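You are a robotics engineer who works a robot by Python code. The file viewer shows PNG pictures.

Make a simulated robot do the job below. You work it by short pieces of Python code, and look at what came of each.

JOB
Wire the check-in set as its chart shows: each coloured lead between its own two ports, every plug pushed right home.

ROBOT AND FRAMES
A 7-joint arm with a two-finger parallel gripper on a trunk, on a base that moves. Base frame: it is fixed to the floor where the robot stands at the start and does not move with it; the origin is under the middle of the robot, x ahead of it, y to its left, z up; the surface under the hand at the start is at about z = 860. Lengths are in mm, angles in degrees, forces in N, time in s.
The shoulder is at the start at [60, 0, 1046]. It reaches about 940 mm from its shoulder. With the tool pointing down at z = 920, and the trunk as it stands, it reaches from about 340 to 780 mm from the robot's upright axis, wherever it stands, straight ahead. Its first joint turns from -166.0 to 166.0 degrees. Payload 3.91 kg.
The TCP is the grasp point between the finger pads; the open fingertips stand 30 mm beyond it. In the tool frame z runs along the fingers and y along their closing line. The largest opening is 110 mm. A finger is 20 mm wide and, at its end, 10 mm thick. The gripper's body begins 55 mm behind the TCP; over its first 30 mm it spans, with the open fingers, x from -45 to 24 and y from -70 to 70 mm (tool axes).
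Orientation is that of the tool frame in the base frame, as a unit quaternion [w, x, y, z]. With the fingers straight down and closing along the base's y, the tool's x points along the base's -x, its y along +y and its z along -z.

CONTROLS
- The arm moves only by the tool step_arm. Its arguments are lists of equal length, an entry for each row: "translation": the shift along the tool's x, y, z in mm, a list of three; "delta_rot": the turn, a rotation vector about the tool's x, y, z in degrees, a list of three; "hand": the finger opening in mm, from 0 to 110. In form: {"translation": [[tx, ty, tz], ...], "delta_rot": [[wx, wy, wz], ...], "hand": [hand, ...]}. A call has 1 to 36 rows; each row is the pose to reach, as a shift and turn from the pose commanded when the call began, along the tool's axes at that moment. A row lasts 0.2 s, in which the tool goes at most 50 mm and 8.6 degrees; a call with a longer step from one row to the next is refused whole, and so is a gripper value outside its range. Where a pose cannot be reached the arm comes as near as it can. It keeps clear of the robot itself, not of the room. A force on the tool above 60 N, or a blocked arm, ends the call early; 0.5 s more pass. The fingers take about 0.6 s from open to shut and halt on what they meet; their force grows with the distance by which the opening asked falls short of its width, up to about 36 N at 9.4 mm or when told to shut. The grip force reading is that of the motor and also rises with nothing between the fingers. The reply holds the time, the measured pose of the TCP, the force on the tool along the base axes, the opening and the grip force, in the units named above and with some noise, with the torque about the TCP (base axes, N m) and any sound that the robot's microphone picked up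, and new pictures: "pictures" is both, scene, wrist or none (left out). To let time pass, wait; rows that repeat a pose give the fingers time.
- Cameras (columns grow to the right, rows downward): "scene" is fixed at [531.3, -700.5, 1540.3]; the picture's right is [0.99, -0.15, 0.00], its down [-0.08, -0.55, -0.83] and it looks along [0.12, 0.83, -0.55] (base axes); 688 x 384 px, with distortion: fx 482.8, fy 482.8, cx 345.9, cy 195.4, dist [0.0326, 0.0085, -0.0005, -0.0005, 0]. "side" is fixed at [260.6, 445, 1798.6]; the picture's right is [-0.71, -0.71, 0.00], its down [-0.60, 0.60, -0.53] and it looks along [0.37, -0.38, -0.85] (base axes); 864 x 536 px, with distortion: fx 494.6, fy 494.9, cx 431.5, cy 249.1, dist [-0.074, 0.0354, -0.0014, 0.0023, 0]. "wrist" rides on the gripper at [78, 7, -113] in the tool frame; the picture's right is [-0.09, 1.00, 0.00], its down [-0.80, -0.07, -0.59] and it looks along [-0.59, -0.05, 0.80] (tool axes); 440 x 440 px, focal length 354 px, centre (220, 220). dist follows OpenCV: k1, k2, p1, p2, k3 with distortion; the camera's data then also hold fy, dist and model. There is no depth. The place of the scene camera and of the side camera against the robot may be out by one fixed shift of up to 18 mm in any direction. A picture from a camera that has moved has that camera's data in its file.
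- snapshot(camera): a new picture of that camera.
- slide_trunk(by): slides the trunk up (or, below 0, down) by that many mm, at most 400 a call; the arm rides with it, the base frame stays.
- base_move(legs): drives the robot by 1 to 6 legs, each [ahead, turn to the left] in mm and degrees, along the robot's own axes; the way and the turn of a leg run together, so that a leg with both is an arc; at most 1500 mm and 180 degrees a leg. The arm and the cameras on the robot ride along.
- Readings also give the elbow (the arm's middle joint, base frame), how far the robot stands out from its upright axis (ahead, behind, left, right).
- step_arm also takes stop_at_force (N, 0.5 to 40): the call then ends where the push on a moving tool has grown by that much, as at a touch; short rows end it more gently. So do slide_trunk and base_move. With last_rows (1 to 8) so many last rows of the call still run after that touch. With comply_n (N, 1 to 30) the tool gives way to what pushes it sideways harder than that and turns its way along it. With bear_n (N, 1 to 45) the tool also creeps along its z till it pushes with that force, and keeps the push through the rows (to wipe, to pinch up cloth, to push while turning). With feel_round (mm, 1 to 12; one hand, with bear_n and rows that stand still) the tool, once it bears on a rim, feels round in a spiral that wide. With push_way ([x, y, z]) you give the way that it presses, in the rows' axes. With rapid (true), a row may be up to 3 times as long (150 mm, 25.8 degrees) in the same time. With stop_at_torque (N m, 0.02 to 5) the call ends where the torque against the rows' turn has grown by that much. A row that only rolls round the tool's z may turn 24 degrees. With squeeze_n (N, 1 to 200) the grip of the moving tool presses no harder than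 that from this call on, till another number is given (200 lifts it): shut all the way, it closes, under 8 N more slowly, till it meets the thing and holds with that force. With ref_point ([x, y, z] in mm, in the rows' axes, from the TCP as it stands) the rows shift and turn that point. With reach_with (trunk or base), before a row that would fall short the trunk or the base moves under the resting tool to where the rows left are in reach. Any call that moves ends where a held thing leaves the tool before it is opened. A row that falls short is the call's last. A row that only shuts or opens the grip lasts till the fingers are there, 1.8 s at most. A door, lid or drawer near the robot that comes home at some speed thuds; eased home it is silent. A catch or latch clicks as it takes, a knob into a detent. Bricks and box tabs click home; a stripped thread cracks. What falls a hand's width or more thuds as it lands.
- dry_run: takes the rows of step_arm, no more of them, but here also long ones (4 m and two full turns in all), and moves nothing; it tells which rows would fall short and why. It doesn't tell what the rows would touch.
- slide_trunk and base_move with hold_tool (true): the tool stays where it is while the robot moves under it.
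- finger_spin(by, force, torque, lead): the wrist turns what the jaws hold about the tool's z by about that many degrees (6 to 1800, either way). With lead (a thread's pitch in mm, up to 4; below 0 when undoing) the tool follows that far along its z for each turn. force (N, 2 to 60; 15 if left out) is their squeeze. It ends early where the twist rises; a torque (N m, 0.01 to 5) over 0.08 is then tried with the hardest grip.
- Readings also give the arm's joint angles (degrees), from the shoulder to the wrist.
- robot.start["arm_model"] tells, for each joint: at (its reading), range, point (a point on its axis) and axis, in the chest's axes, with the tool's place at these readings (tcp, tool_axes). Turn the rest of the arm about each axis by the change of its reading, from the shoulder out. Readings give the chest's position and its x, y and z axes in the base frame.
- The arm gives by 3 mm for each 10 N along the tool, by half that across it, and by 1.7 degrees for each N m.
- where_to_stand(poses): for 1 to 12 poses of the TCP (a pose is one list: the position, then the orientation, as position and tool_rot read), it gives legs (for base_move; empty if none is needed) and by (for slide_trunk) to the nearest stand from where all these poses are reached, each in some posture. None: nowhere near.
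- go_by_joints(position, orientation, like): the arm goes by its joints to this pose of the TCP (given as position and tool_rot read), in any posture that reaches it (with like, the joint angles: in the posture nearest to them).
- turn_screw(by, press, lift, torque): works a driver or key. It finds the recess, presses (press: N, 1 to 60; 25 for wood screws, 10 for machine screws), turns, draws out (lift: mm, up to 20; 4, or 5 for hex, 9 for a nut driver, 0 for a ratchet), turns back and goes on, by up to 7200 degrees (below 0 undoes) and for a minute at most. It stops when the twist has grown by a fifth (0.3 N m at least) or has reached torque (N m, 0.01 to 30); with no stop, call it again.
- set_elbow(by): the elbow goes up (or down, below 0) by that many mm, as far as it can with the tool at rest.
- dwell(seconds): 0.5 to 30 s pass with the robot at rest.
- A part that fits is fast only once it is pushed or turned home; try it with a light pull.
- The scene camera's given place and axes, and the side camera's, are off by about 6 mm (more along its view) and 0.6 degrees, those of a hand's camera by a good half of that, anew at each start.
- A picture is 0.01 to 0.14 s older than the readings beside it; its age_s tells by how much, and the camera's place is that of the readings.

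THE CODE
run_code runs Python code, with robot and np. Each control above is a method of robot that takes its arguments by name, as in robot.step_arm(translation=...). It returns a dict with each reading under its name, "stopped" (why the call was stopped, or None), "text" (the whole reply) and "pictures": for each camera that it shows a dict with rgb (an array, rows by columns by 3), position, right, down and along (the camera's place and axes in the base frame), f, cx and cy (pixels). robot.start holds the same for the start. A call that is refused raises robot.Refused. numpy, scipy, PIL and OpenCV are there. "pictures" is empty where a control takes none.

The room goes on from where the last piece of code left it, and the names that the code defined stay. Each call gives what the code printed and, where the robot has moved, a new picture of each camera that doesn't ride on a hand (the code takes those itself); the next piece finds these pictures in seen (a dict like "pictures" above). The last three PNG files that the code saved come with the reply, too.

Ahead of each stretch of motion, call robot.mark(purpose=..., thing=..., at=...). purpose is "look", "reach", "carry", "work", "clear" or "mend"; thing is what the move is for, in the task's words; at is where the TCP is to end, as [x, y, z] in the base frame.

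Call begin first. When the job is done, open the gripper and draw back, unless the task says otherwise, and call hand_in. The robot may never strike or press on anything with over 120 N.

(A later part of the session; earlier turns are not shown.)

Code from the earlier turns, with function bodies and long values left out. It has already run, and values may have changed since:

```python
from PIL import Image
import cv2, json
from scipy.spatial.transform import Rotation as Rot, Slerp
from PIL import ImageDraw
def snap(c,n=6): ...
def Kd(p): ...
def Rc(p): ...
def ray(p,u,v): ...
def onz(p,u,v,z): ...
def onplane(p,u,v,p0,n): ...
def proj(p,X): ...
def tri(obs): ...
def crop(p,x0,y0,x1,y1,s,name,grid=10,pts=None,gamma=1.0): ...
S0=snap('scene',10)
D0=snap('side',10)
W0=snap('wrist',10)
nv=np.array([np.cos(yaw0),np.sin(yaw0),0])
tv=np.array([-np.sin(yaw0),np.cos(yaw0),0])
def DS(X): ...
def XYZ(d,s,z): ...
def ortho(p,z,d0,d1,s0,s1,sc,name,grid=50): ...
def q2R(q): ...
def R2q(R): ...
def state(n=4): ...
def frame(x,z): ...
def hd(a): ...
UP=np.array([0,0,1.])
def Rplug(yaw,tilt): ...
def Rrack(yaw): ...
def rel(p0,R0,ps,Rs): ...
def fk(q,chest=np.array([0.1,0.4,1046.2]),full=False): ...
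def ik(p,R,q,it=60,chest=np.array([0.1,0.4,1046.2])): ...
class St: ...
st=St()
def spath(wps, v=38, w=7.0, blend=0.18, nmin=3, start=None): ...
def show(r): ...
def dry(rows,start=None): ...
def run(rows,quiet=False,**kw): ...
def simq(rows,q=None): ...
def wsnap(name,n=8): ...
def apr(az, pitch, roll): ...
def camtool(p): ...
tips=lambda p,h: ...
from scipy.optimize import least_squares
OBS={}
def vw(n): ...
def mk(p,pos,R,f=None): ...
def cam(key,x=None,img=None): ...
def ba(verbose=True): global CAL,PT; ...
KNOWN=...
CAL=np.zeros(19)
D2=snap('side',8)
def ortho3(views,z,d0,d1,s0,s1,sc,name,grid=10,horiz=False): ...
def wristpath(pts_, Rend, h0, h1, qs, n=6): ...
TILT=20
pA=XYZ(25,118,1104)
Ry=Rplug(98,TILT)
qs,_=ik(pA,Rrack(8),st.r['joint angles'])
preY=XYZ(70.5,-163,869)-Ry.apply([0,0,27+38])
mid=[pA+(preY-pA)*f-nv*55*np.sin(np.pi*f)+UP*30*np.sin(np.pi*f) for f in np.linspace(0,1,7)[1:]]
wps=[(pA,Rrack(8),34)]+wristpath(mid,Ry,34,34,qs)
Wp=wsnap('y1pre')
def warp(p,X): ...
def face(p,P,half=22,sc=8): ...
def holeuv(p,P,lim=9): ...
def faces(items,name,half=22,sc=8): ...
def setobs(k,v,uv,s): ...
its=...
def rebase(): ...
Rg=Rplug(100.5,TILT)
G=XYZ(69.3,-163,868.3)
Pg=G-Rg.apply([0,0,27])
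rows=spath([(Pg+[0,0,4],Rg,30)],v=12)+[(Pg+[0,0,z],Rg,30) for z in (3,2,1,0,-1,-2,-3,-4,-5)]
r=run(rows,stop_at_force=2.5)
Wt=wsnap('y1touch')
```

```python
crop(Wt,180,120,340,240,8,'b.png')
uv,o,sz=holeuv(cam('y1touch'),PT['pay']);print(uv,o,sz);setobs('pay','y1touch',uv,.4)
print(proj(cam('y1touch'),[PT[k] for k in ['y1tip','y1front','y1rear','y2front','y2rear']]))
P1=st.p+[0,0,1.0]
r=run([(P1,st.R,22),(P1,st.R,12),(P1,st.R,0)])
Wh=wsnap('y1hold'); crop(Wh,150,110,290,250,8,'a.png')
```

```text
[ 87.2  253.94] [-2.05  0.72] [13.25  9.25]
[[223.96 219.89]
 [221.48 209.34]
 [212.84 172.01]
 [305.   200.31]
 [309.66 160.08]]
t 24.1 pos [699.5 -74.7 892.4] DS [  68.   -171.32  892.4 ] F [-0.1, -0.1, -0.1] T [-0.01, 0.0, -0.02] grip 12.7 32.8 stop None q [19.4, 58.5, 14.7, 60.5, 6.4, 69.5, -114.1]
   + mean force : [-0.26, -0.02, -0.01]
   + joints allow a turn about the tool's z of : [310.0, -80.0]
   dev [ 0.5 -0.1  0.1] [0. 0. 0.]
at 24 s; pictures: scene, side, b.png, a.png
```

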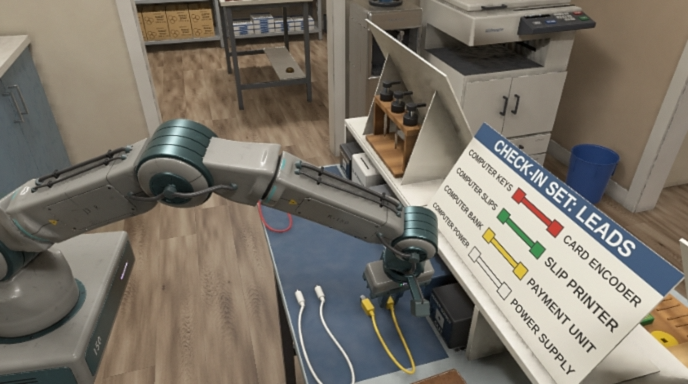

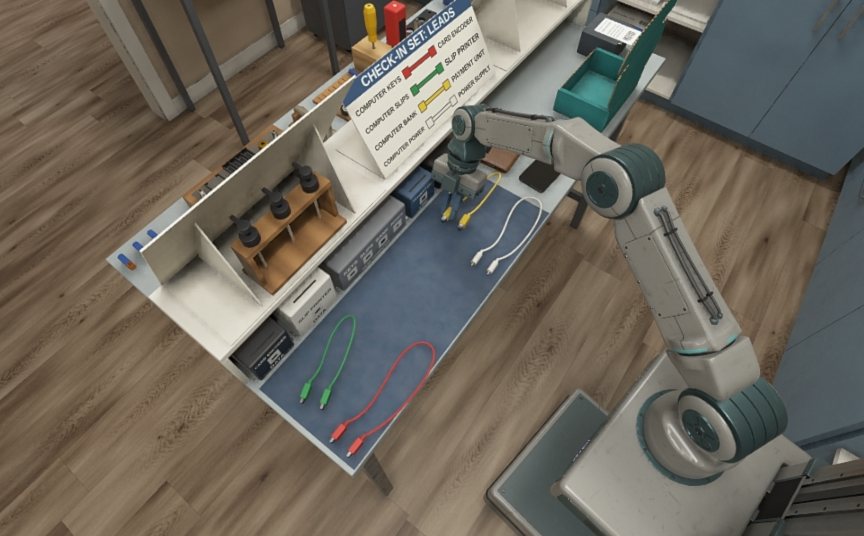

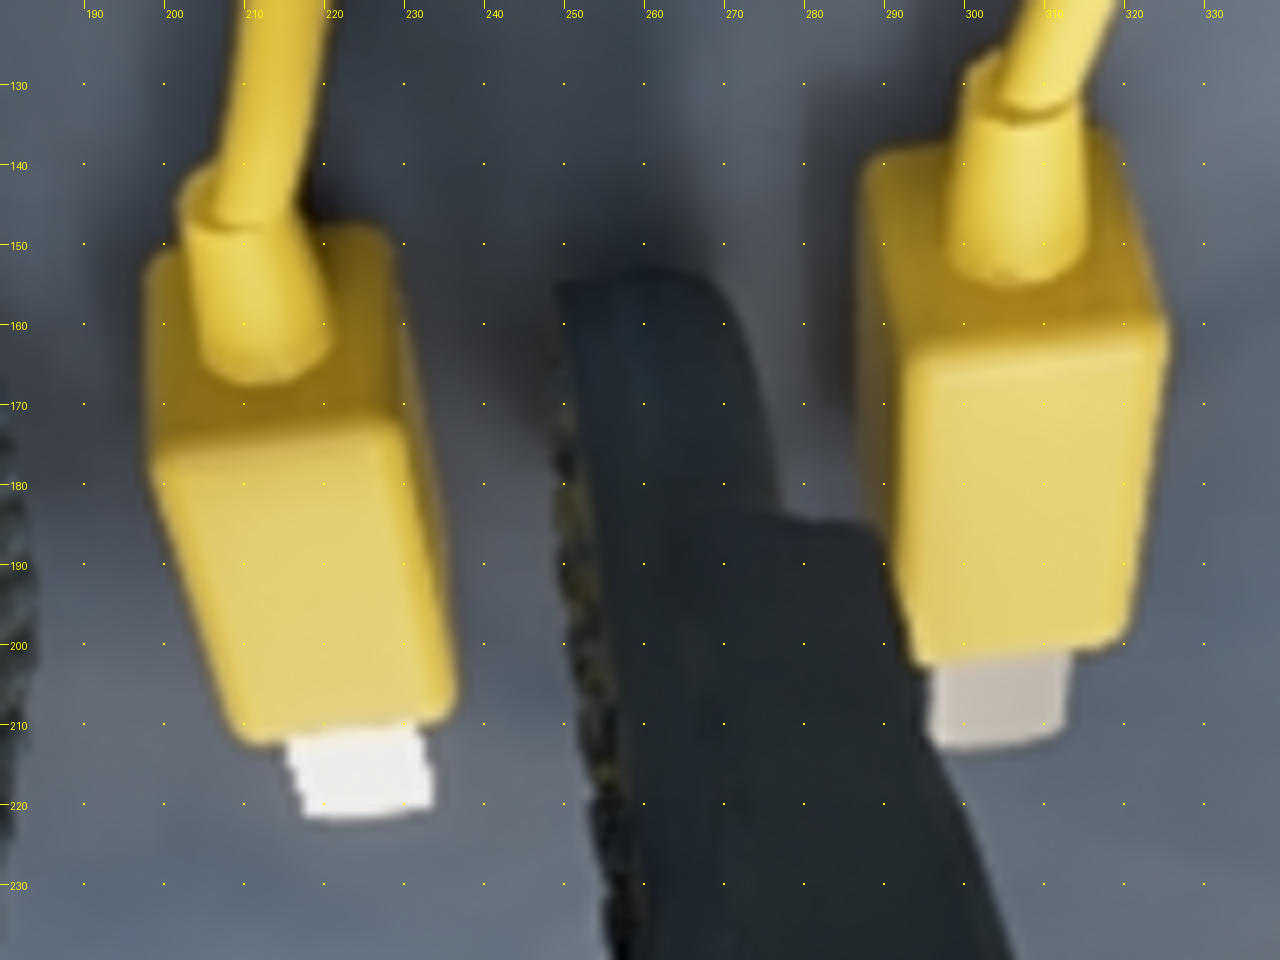

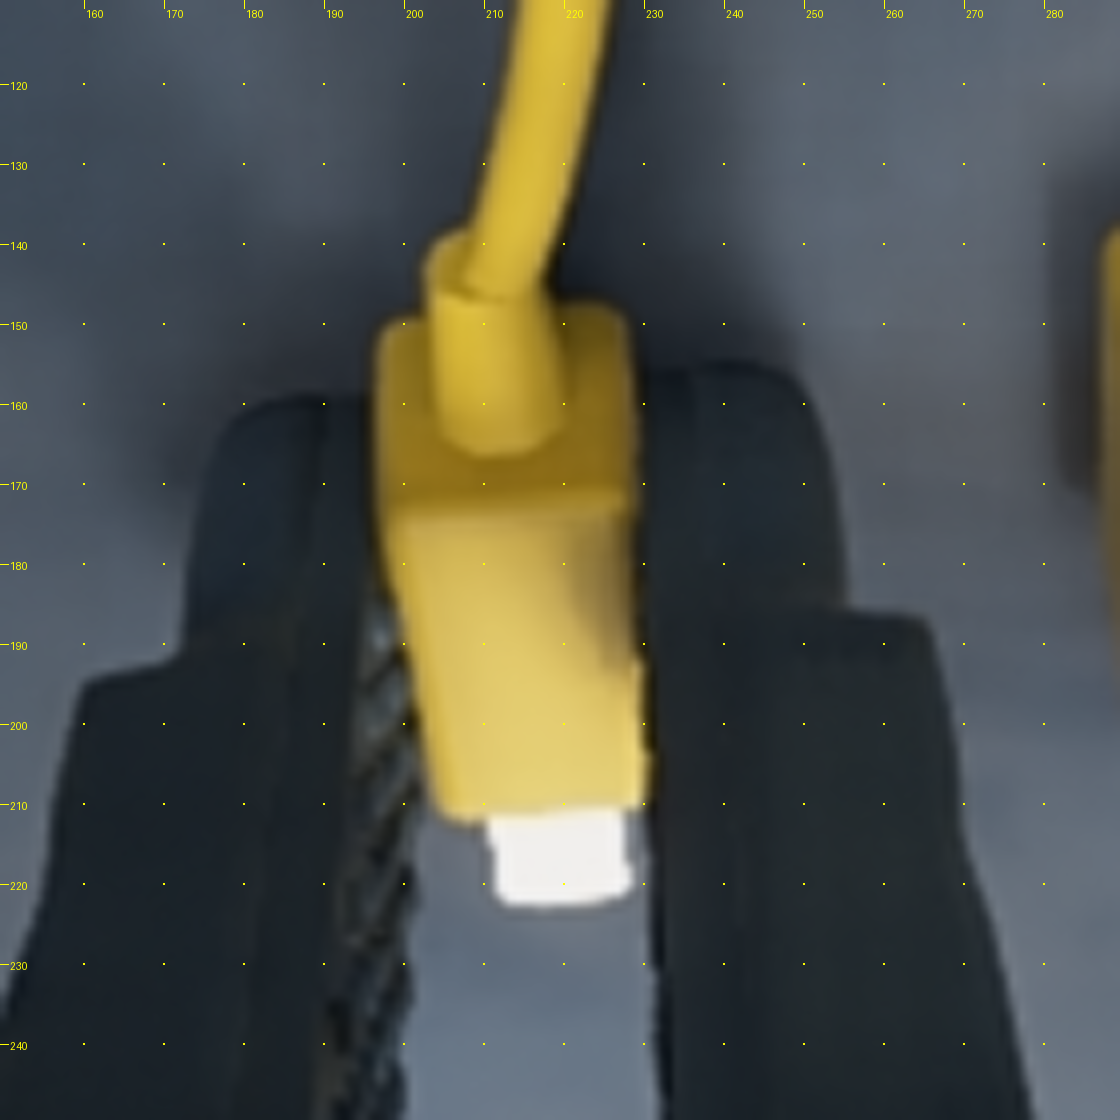

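```python
for k,uv in [('y1tip',(225.6,221.3)),('y1front',(222.6,211)),('y1rear',(214.2,174.2)),('y2front',(306.8,201.5)),('y2rear',(309.2,161.3))]: setobs(k,'y1touch',uv,.7)
FT=[('start',109.9,(96,169),(335.5,147.7)),('rackpre',44.9,(163.5,162),(263.5,153.5)),('y1pre',34.2,(175,161),(252.3,154.5))]
CAL=np.r_[CAL[:19],0,0,0]
PORTS=['psu','pay','power','bank','slips','keys','printer','enc']
from scipy.sparse import lil_matrix
def ba(verbose=PORTS):
    global CAL,PT
    names=[k for k in OBS if len(OBS[k])>1]; NP=22
    X0=np.array([tri([(cam(o[0]),o[1],o[2]) for o in OBS[k]])[0] for k in names])
    keys=sorted({o[0] for k in names for o in OBS[k]})
    idx={c:[(i,o) for i,k in enumerate(names) for o in OBS[k] if o[0]==c] for c in keys}
    sig=np.array([10]*3+[.6]*3+[10]*3+[.6]*3+[4]*3+[.45]*3+[.7]+[1.5,1,1]); ip=[names.index(k) for k in PORTS]
    def res(x):
        X=x[NP:].reshape(-1,3);out=[x[:NP]/sig]
        for c in keys:
            cc=cam(c,x);I=[i for i,o in idx[c]];O=np.array([o[1:] for i,o in idx[c]])
            out.append(((proj(cc,X[I])-O[:,:2])/O[:,2:3]).ravel())
        Q=X[ip]; s_=Q@tv; d_=Q@nv; out.append((d_-np.polyval(np.polyfit(s_,d_,1),s_))/.2); out.append((Q[:,2]-Q[:,2].mean())/.6)
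        for c,Xk,u,v,s in KNOWN: out.append((proj(cam(c,x),Xk)[0]-[u,v])/s)
        for v,h,a,b in FT:
            p=vw(v); out.append(((proj(cam(v,x),[p['tp']+p['tR'].apply([9+x[19],sg*(h/2+x[21]),30+x[20]]) for sg in(-1,1)])-[a,b])/.7).ravel())
        return np.concatenate(out)
    s=least_squares(res,np.r_[CAL,X0.ravel()],loss='soft_l1',f_scale=2,x_scale='jac')
    CAL=s.x[:NP];PT=dict(zip(names,s.x[NP:].reshape(-1,3)));sd=np.sqrt(np.diag(np.linalg.pinv(s.jac.T@s.jac)))
    print('rms',np.sqrt(np.mean(s.fun**2)),'max',np.abs(s.fun).max());print('CAL',CAL[12:],'sd',sd[12:NP]);print('ft',s.fun[-12:])
    for i,k in enumerate(names):
        if k in verbose: print(k,PT[k],DS(PT[k]),sd[NP+3*i:NP+3+3*i])
ba(PORTS+['y1tip','y1front','y1rear','y2front','y2rear'])
def inhand(W,uv):
    # point on the fingers' middle plane, as (forward, up) from the TCP in the level plug frame, and the miss across
    c=cam(W);return c
cw=cam('y1hold'); ztop=PT['y1front'][2]
for nm,uv,z in [('rear top',(212.8,172.3),ztop),('front top',(217.2,211.3),ztop),('tip top',(220,222.3),ztop-3),('rear bottom',(212.3,148),860.7)]:
    X=onz(cw,*uv,z);print(nm,DS(X),Wh['tR'].inv().apply(X-Wh['tp']))
```

```text
rms 0.508432565913598 max 2.4275119725322014
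CAL [ 3.33  1.33 -5.82 -0.47  0.13  0.2  -0.09 -0.94  0.11  0.71] sd [1.08 0.44 0.76 0.14 0.1  0.13 0.65 0.81 0.8  0.23]
ft [-0.79 -0.9  -0.06 -0.58  0.64  0.5   0.43  0.12  0.5   0.5  -0.24  0.16]
psu [ 770.01 -146.24  895.45] [   8.14 -251.98  895.45] [0.67 1.04 0.68]
pay [755.27 -42.74 895.36] [   8.33 -147.43  895.36] [0.45 0.89 0.55]
power [741.71  52.47 895.89] [  8.51 -51.27 895.89] [0.62 0.58 0.46]
bank [734.61 102.17 895.61] [  8.62  -1.06 895.61] [0.71 0.68 0.37]
slips [727.53 151.88 895.65] [  8.71  49.15 895.65] [0.91 1.17 0.7 ]
keys [720.52 201.25 895.69] [  8.79  99.01 895.69] [1.06 1.26 0.7 ]
printer [705.69 305.31 895.39] [  8.99 204.13 895.39] [1.41 1.53 0.73]
enc [688.61 425.25 895.66] [  9.21 325.28 895.66] [1.83 1.91 0.74]
y1tip [690.   -39.27 873.16] [  72.48 -134.91  873.16] [0.37 0.99 0.8 ]
y1front [692.92 -51.77 875.46] [  71.33 -147.7   875.46] [0.34 0.99 0.8 ]
y1rear [699.48 -78.76 875.7 ] [  68.59 -175.34  875.7 ] [0.31 1.01 0.87]
y2front [654.1  -62.14 876.16] [ 111.21 -152.57  876.16] [0.4  0.91 0.74]
y2rear [661.   -88.76 875.71] [ 108.09 -179.89  875.71] [0.36 0.92 0.78]
rear top [  67.73 -174.77  875.46] [ 9.04 -0.14 14.74]
front top [  68.39 -145.82  875.46] [-18.17  -0.85  24.63]
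tip top [  69.39 -131.25  872.46] [-30.87  -0.56  32.44]
rear bottom [  67.93 -174.38  860.7 ] [13.7   0.02 28.75]
at 24 s; pictures: none, as the robot has not moved
```

```python
def flu(R,t=TILT):
    t=np.radians(t); return R.apply([-np.cos(t),0,np.sin(t)]),R.apply([0,1,0]),R.apply([-np.sin(t),0,-np.cos(t)])
def fitplug(W,model,uvs,G0,sig=(.7,.7,.7,6)):
    # model: (forward, up) of features from the grip point G0 (forward, up from the TCP)
    c=cam(W); f,l,u=flu(W['tR'])
    def P(x,m): 
        a=np.radians(x[3]); return W['tp']+f*(G0[0]+x[0]+m[0]*np.cos(a)-m[1]*np.sin(a))+u*(G0[1]+x[2]+m[0]*np.sin(a)+m[1]*np.cos(a))+l*x[1]
    s=least_squares(lambda x:np.r_[((proj(c,[P(x,m) for m in model])-uvs)/[1.,.5]).ravel(),x/sig],np.zeros(4))
    print('plug shift f,l,u,pitch',s.x,'res',s.fun[:-4])
    return (lambda m:W['tR'].inv().apply(P(s.x,m)-W['tp'])),s.x[3]
YM=[(-12,6.9),(15.8,6.9),(28.7,4.4),(-12,-7.5)]
Pf,pit=fitplug(Wh,YM,[(212.8,172.3),(217.2,211.3),(220,222.3),(212.3,148)],(8.0,-23.7))
tipT=Pf((29,0)); print(tipT)
Rin=Rplug(8.1,TILT-pit); port=PT['pay'].copy(); port[2]=895.6
Ppre=port-nv*16-Rin.apply(tipT); print(DS(Ppre))
rebase()
rows=spath([(st.p+[0,0,16],Rplug(88,TILT),0),(Ppre,Rin,0)],v=12,w=7)
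robot.mark(purpose='carry',thing='yellow lead, to the payment unit',at=Ppre.tolist())
r=run(rows)
Wi=wsnap('y1ins'); crop(Wi,0,0,440,300,2.5,'a.png',grid=20);crop(Wi,150,130,290,270,8,'b.png',pts=proj(cam(Wi),[port,Wi['tp']+Wi['tR'].apply(tipT)]))
```

```text
plug shift f,l,u,pitch [ 0.22 -0.23  0.56  1.86] res [-0.34 -0.55  1.04 -0.18  0.26 -0.29 -0.64  0.71]
[-27.37  -0.23  33.58]
[  60.79 -147.26  918.99]
t 27.8 pos [702.2 -50.6 918.9] DS [  61.98 -147.83  918.9 ] F [-0.1, -0.5, -0.3] T [-0.01, 0.0, -0.02] grip 12.8 32.3 stop None q [-1.4, 42.9, -11.1, 86.0, 21.0, 35.5, -29.3]
   + joints allow a turn about the tool's z of : [230.0, -200.0]
   dev [-1.09 -0.73 -0.09] [ 0.18 -0.18  0.29]
at 28 s; pictures: scene, side, a.png, b.png
```

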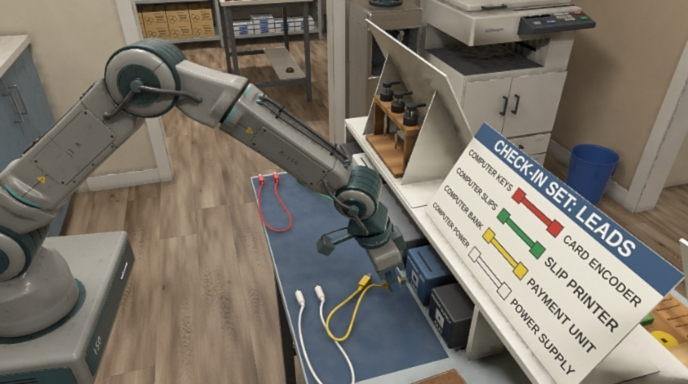

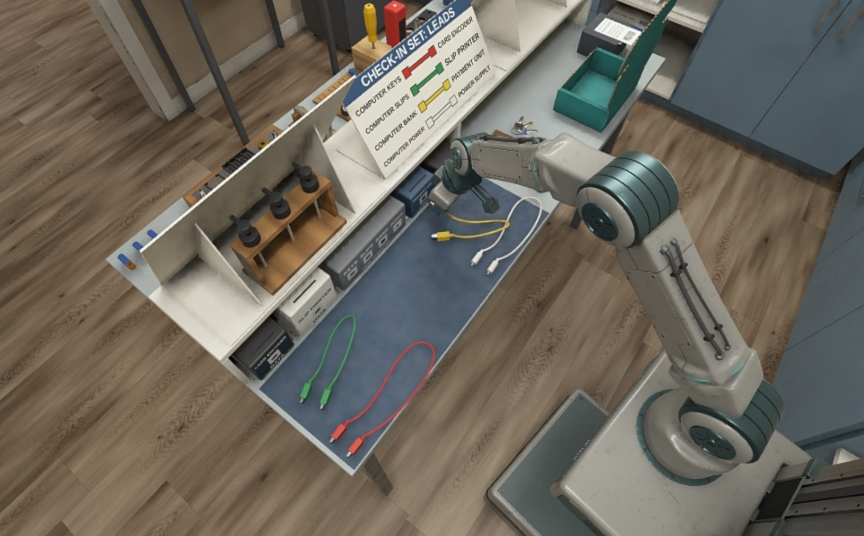

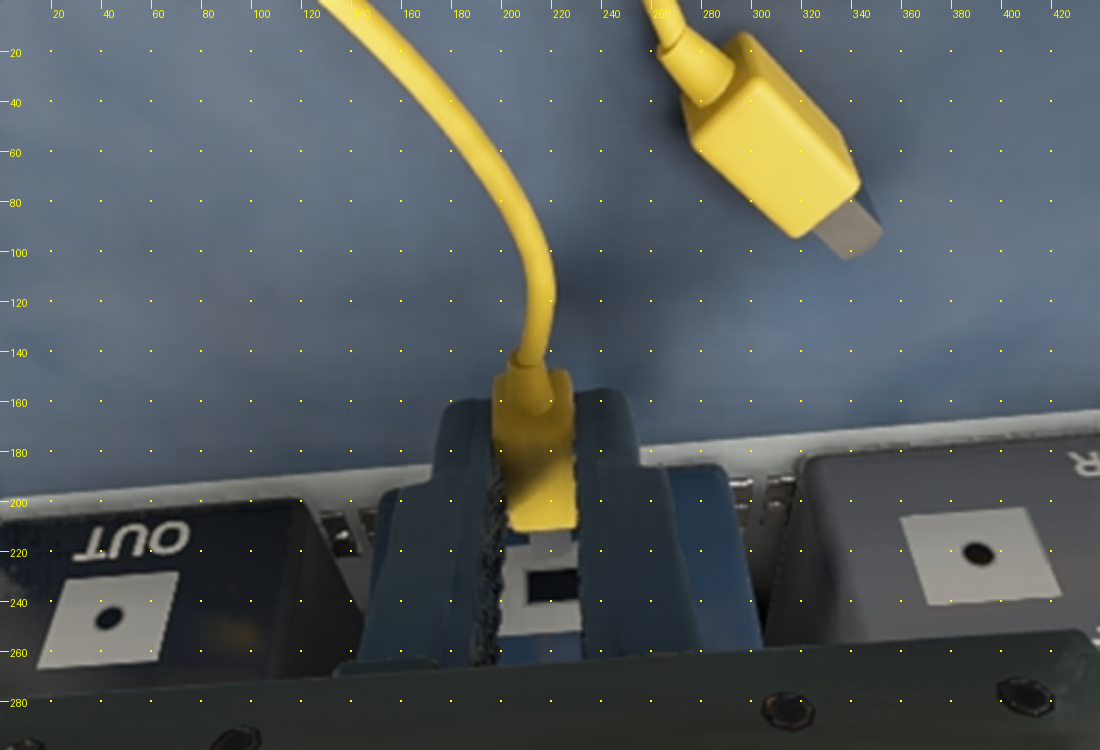

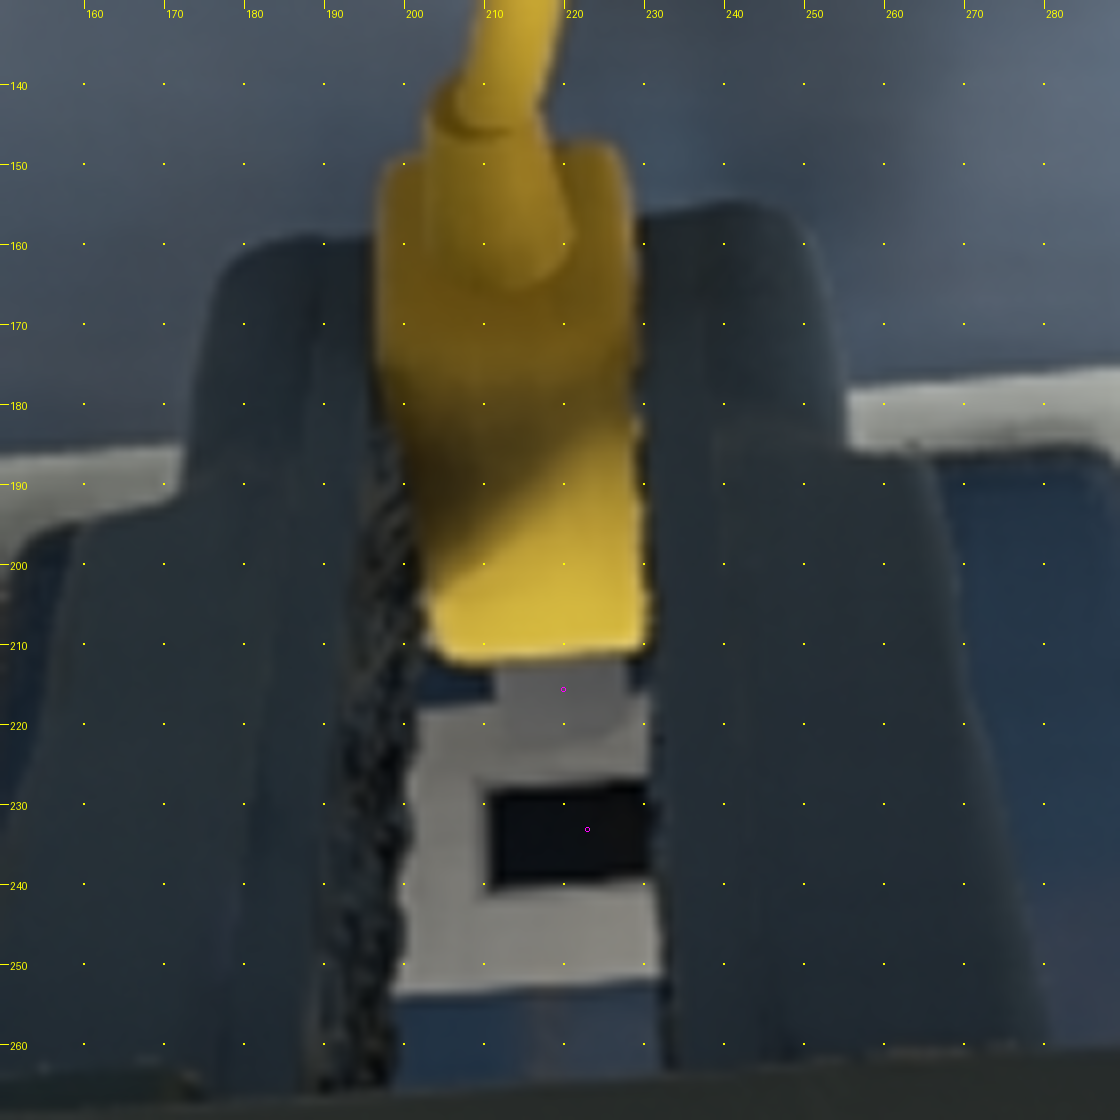

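```python
crop(Wi,250,0,370,115,9,'a.png',gamma=0.8)
crop(W0,215,155,275,215,16,'b.png',gamma=0.6)
i1=crop(D0,290,370,370,465,9,'/tmp/x.png',gamma=0.8); i2=crop(S0,250,160,330,200,9,'/tmp/x.png',gamma=0.8)
Image.fromarray(np.concatenate([np.array(i1),np.array(i2)],0)).save('c.png')
```

```text
at 28 s; pictures: b.png, x.png, c.png
```

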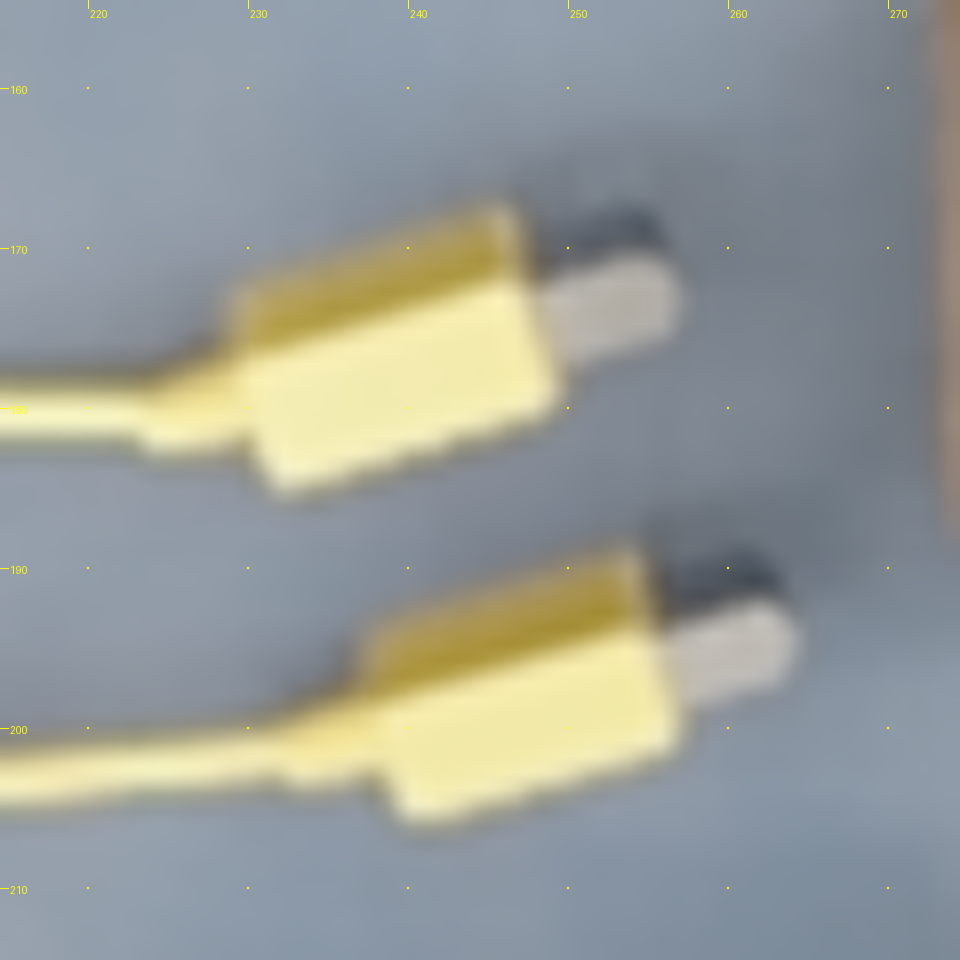

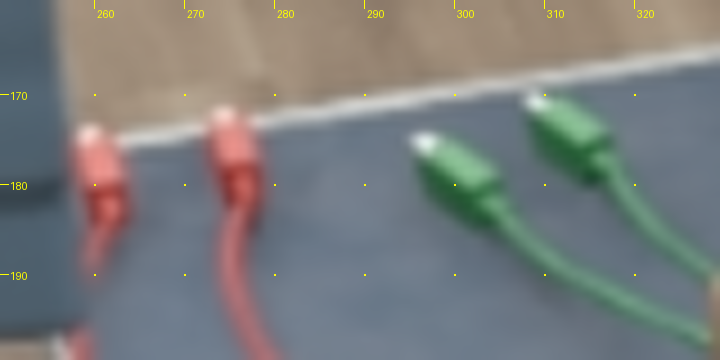

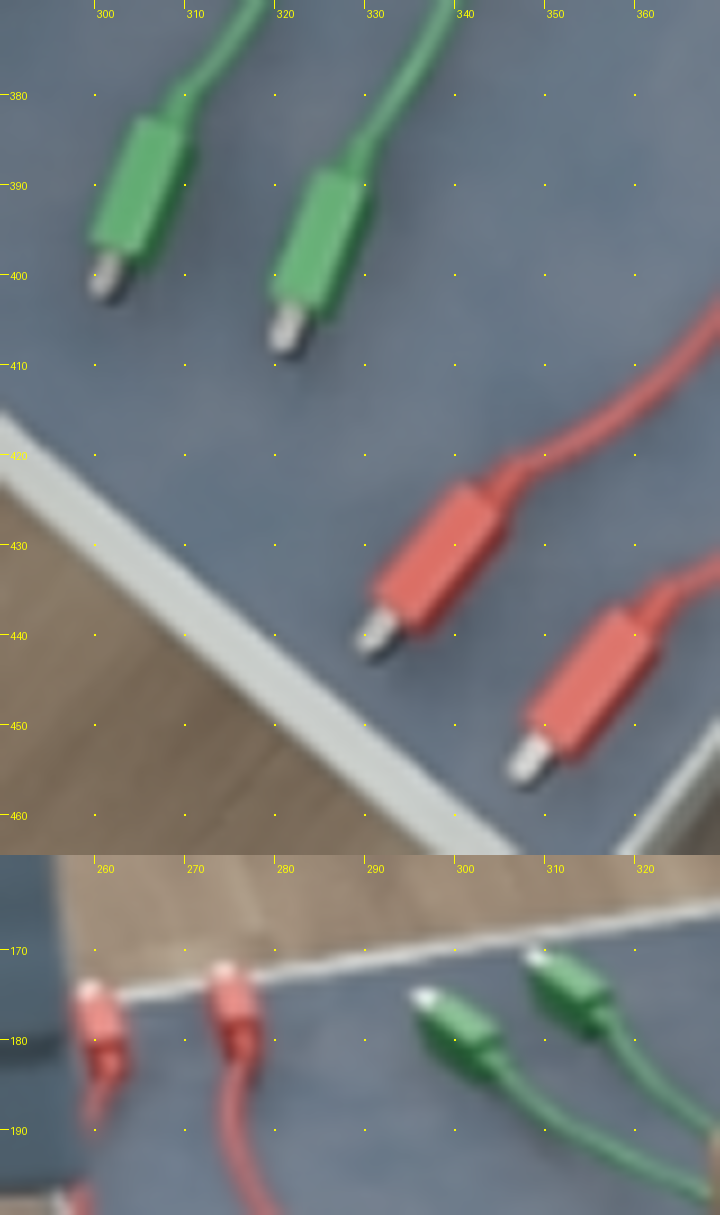

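```python
crop(Wi,250,0,370,115,9,'a.png',gamma=0.8)
faces([(cam('D',img=D2),PT[k]) for k in ['enc','printer','pay']]+[(cam('D'),PT[k]) for k in ['keys','slips','bank']]+[(cam('racklift'),PT['slips']),(cam('rackgrip'),PT['slips'])],'b.png')
```

```text
at 28 s; pictures: a.png, b.png
```

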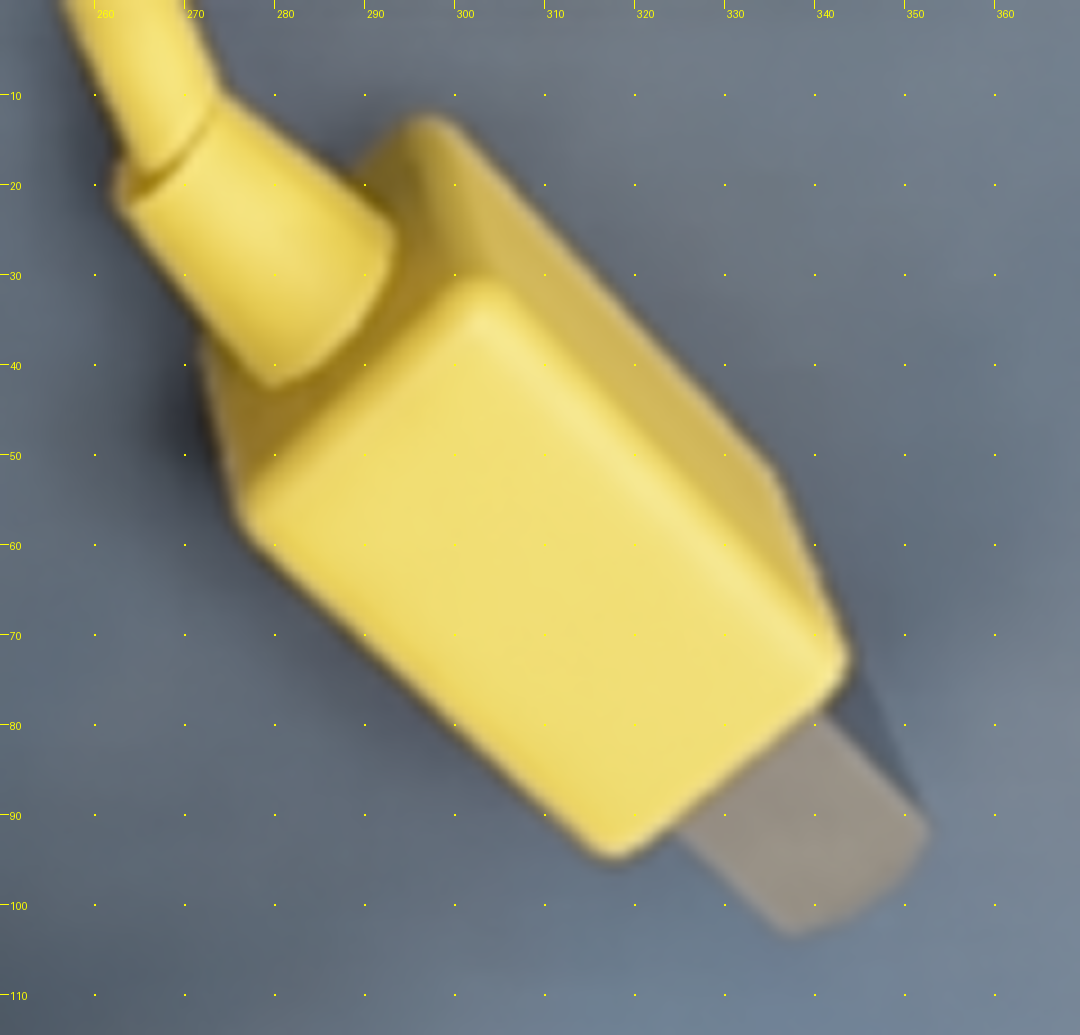

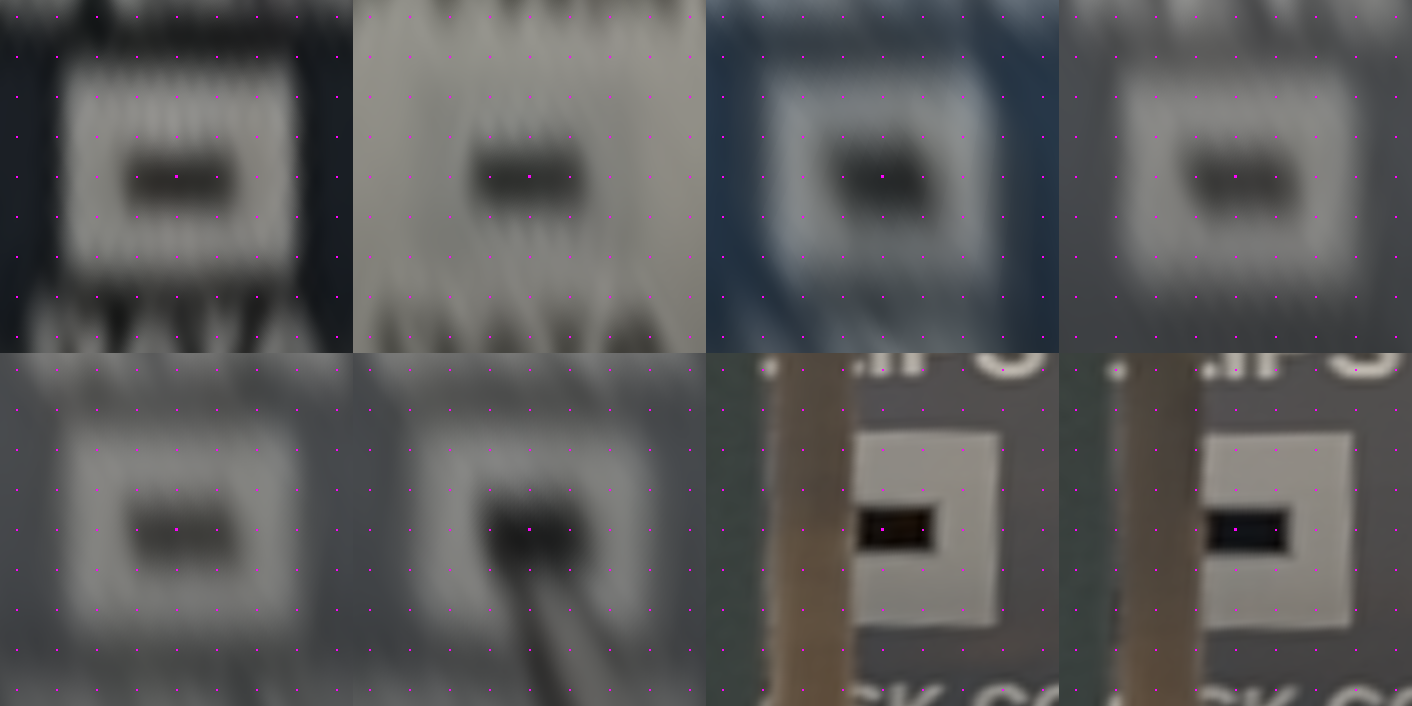

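```python
def fitbox(W,obs,x0,zmat=860.0,fix=None):
    c=cam(W)
    def Pw(x,m):
        R=Rot.from_euler('ZYX',[x[2],x[6],x[7]],degrees=True); return np.array([x[0],x[1],zmat+x[5]/2])+R.apply(np.array(m)*x[3:6]/2)
    def res(x):
        o=[(proj(c,[Pw(x,m) for m,uv in obs])-[uv for m,uv in obs]).ravel(),x[6:8]/3]
        if fix is not None: o.append((x[3:6]-fix)*3)
        return np.concatenate(o)
    s=least_squares(res,x0); print('DS',DS([s.x[0],s.x[1],0])[:2],'yaw',s.x[2],'LWH',s.x[3:6],'pitch,roll',s.x[6:],'res',s.fun); return s.x
x=fitbox(Wi,[((-1,1,1),(302.5,29)),((-1,-1,1),(274.8,57)),((1,-1,1),(317.5,96.3)),((1,1,1),(345.2,73.5)),((-1,1,-1),(297,10.3)),((1,1,-1),(336,51.5))],[650,-20,50,28,14,15,0,0])
for z in (869,871,873): print(z,np.linalg.norm(onz(cam(Wi),353.3,91.5,z)-onz(cam(Wi),336.8,104,z)))
x=fitbox(Wt,[((-1,1,1),(325.6,159)),((-1,-1,1),(292.6,163.3)),((1,-1,1),(293.3,203)),((1,1,1),(320.4,200)),((-1,1,-1),(318.5,135.3)),((-1,-1,-1),(287.3,138.6))],[655,-75,104,28,14,15,0,0])
```

```text
DS [  94.66 -105.39] yaw 53.15937109521626 LWH [26.57 13.68 16.35] pitch,roll [-2.2  -0.16] res [ 0.35  0.44  0.2   0.3  -0.15 -0.3  -0.27 -0.4  -0.55 -0.75  0.41  0.71 -0.73 -0.05]
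869 8.643353758903086
871 8.516852070100628
873 8.39035038129807
DS [ 110.33 -164.17] yaw 105.57146735538029 LWH [28.3  13.28 14.54] pitch,roll [-0.56  0.37] res [-0.39 -0.06  0.16  0.15 -0.63  0.28  0.29 -0.24  0.02 -0.67  0.54  0.55 -0.19  0.12]
at 28 s; pictures: none, as the robot has not moved
```

```python
for k in ('psu','power'):
    uv,o,sz=holeuv(cam('y1ins'),PT[k]);print(k,uv,o,sz);setobs(k,'y1ins',uv,.4)
ZT=891.3
Rs_=Rplug(38,TILT); f,l,u=flu(Rs_); Pd=XYZ(68,-158,ZT+1.4)-f*8
robot.mark(purpose='carry',thing='yellow lead, first plug, onto the mat to be turned flat',at=Pd.tolist())
rebase()
r=run(spath([(Pd+[0,0,8],Rs_,0),(Pd,Rs_,0)],v=10,w=7)+[(Pd,Rs_,30)])
Wa=wsnap('y1down',4); crop(Wa,0,0,440,300,2.5,'a.png',grid=20)
```

```text
psu [ 43.24 246.83] [ 0.11 -0.01] [6.38 6.38]
power [390.95 221.18] [ 2.39 -0.39] [6.62 6.25]
t 29.8 pos [692.2 -64.5 893.2] DS [  73.81 -160.21  893.2 ] F [-0.5, 0.1, 0.0] T [0.01, -0.01, 0.0] grip 29.8 0.1 stop None q [12.5, 45.5, 3.0, 85.2, 20.8, 38.0, -63.8]
   + joints allow a turn about the tool's z of : [260.0, -160.0]
   dev [0.85 1.93 0.5 ] [0.03 0.39 0.09]
at 30 s; pictures: scene, side, a.png
```

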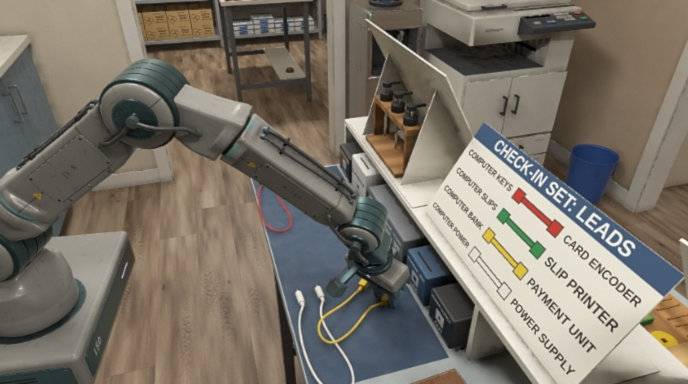

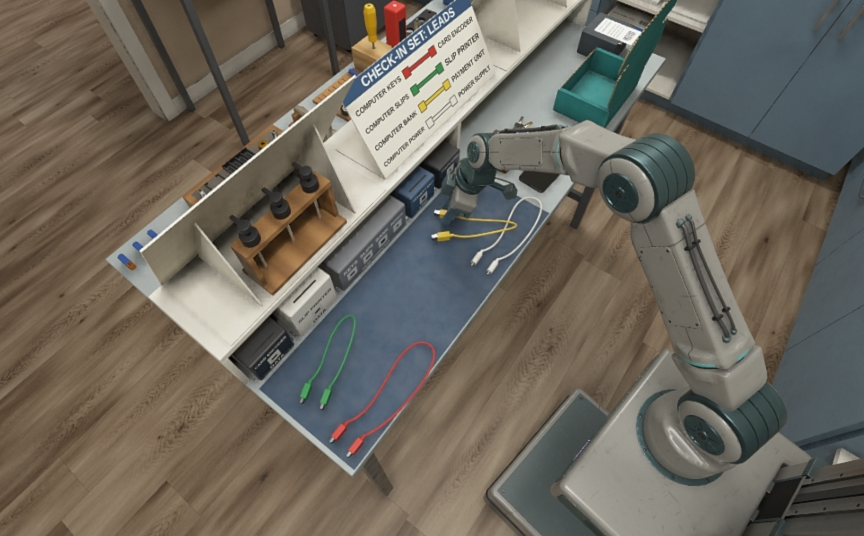

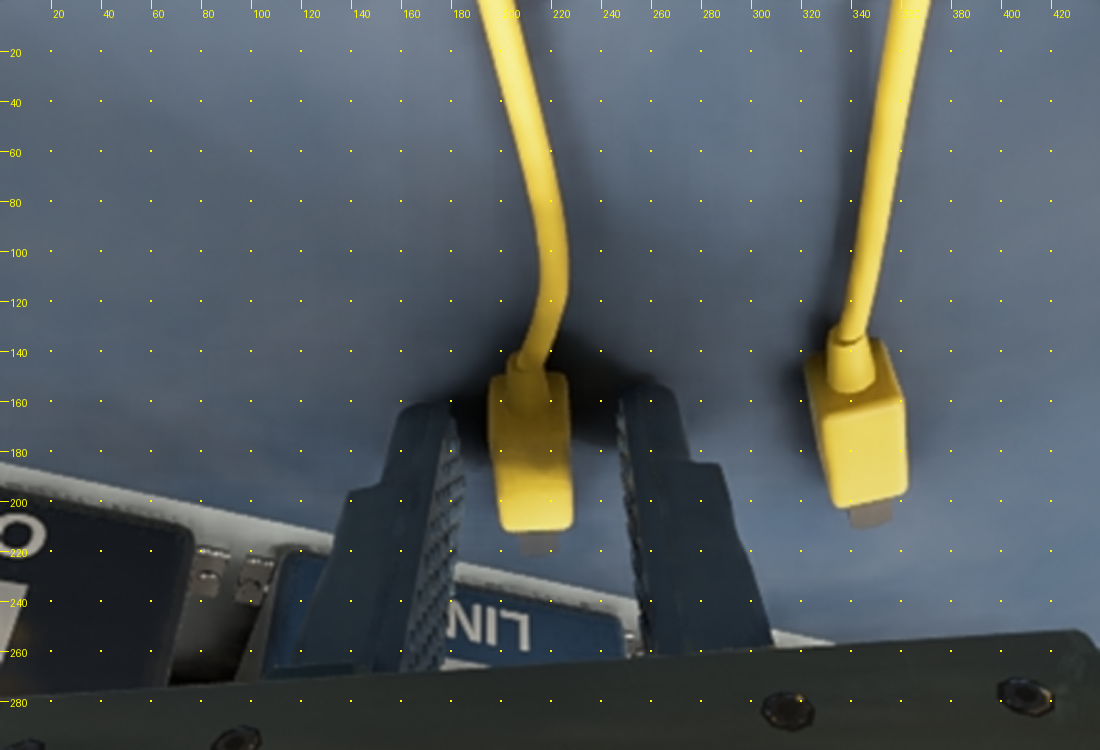

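```python
f,l,u=flu(st.R); Pd=st.p.copy()
path=[(4,0),(8.5,0),(12,3.5),(15.5,7),(19,10.5),(22.5,12.5),(26,13.3),(29,13.5)]
robot.mark(purpose='work',thing='yellow lead, first plug: roll it flat',at=(Pd-l*29+UP*13.5).tolist())
r=run([(Pd-l*a+UP*z,st.R,30) for a,z in path],stop_at_force=6)
Wa=wsnap('y1tip',4); crop(Wa,0,0,440,300,2.5,'a.png',grid=20)
```

```text
t 31.8 pos [710.2 -88.9 906.6] DS [  59.38 -186.88  906.6 ] F [-0.5, 0.4, 0.2] T [0.01, 0.04, 0.03] grip 29.9 0.2 stop None q [13.9, 47.4, 2.4, 78.8, 19.9, 42.9, -63.8]
   + joints allow a turn about the tool's z of : [260.0, -160.0]
   dev [1.   0.38 0.4 ] [0.03 0.39 0.09]
at 32 s; pictures: scene, side, a.png
```

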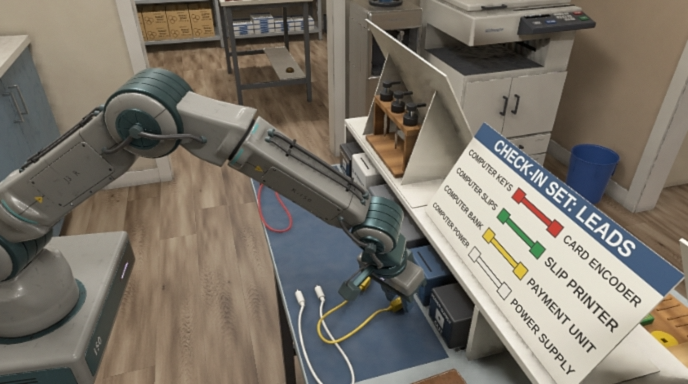

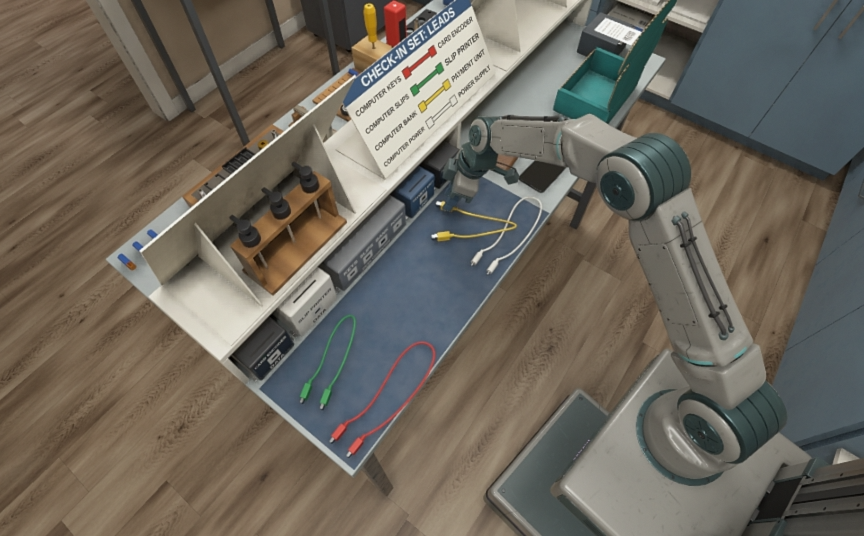

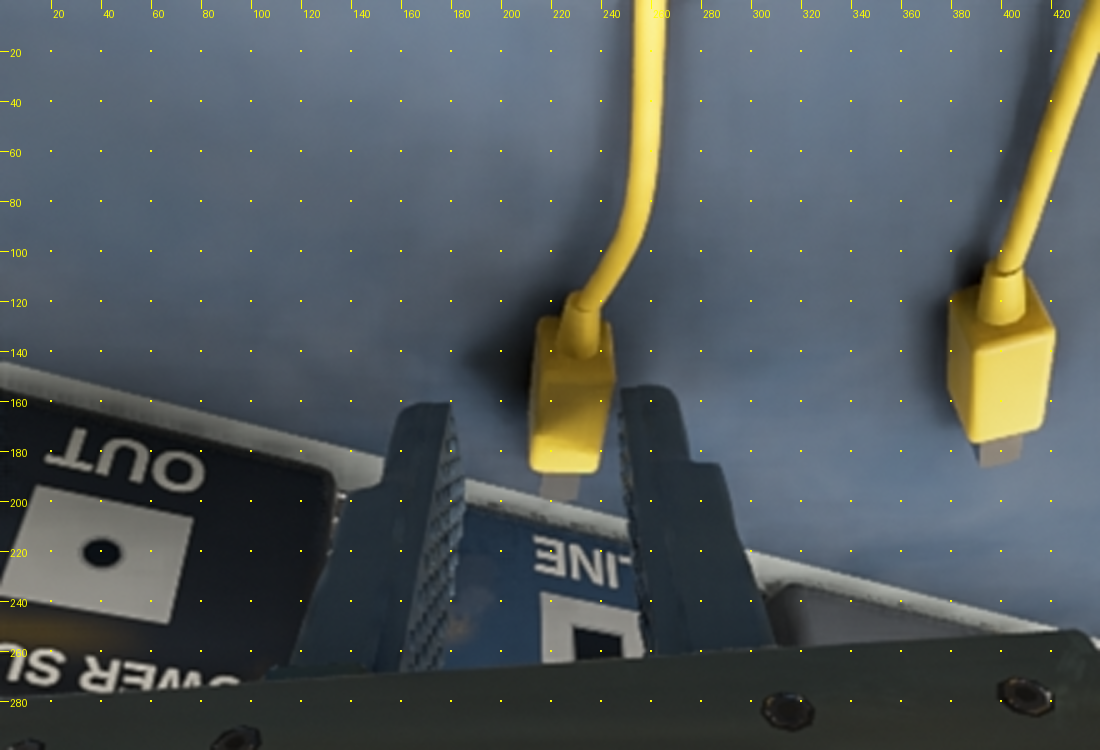

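```python
Wa=wsnap('y1tip',10); crop(Wa,190,90,290,210,9,'a.png',gamma=.7); crop(Wa,350,80,440,200,9,'b.png',gamma=.8)
uv,o,sz=holeuv(cam('y1tip'),PT['psu']);print(uv,o,sz);setobs('psu','y1tip',uv,.4)
ba()
for k in PORTS[:4]:
    for o in OBS[k]: print(k,o[0],proj(cam(o[0]),PT[k])[0]-o[1:3])
```

```text
[ 40.38 220.75] [-0.32 -0.64] [6.5  6.38]
rms 0.5728844563631342 max 2.8415965910930296
CAL [ 5.08  1.97 -6.89 -0.33  0.04  0.28  0.12  0.05 -0.04  0.92] sd [0.48 0.29 0.58 0.1  0.05 0.11 0.64 0.5  0.79 0.21]
ft [-0.54 -0.88 -0.81 -0.53  0.11  0.58  0.24  0.14 -0.15  0.58 -0.33  0.17]
psu [ 769.9  -147.06  895.62] [   8.36 -252.78  895.62] [0.44 0.37 0.54]
pay [755.6  -43.73 895.48] [   8.14 -148.46  895.48] [0.31 0.62 0.54]
power [742.22  51.45 895.63] [  8.15 -52.35 895.63] [0.55 0.37 0.38]
bank [735.11 101.86 895.31] [  8.17  -1.44 895.31] [0.67 0.58 0.33]
slips [728.21 151.28 895.57] [  8.12  48.46 895.57] [0.86 1.11 0.68]
keys [721.31 200.74 895.59] [  8.08  98.4  895.59] [1.01 1.22 0.68]
printer [706.71 304.98 895.28] [  8.02 203.66 895.28] [1.34 1.51 0.71]
enc [689.9  425.13 895.53] [  7.94 324.98 895.53] [1.73 1.88 0.72]
psu S [-0.34 -0.02]
psu D [-0.17 -0.21]
psu start [ 0.2  -0.06]
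psu y1ins [0.46 0.6 ]
psu y1tip [-0.28 -0.49]
pay S [0.05 0.48]
pay D [ 0.08 -0.05]
pay start [-0.24 -0.01]
pay y1pre [1.14 0.46]
pay y1touch [-0.44 -0.21]
power S [ 0.07 -0.16]
power D [0.18 0.25]
power start [-0.31  0.23]
power rackpre [ 0.38 -0.56]
power y1ins [0.51 0.1 ]
bank S [-0.12 -0.06]
bank D [-0.37  0.34]
bank rackpre [1.02 0.11]
bank rackgrip [-0.38  0.13]
bank racklift [-0.26 -0.31]
at 32 s; pictures: a.png, b.png
```

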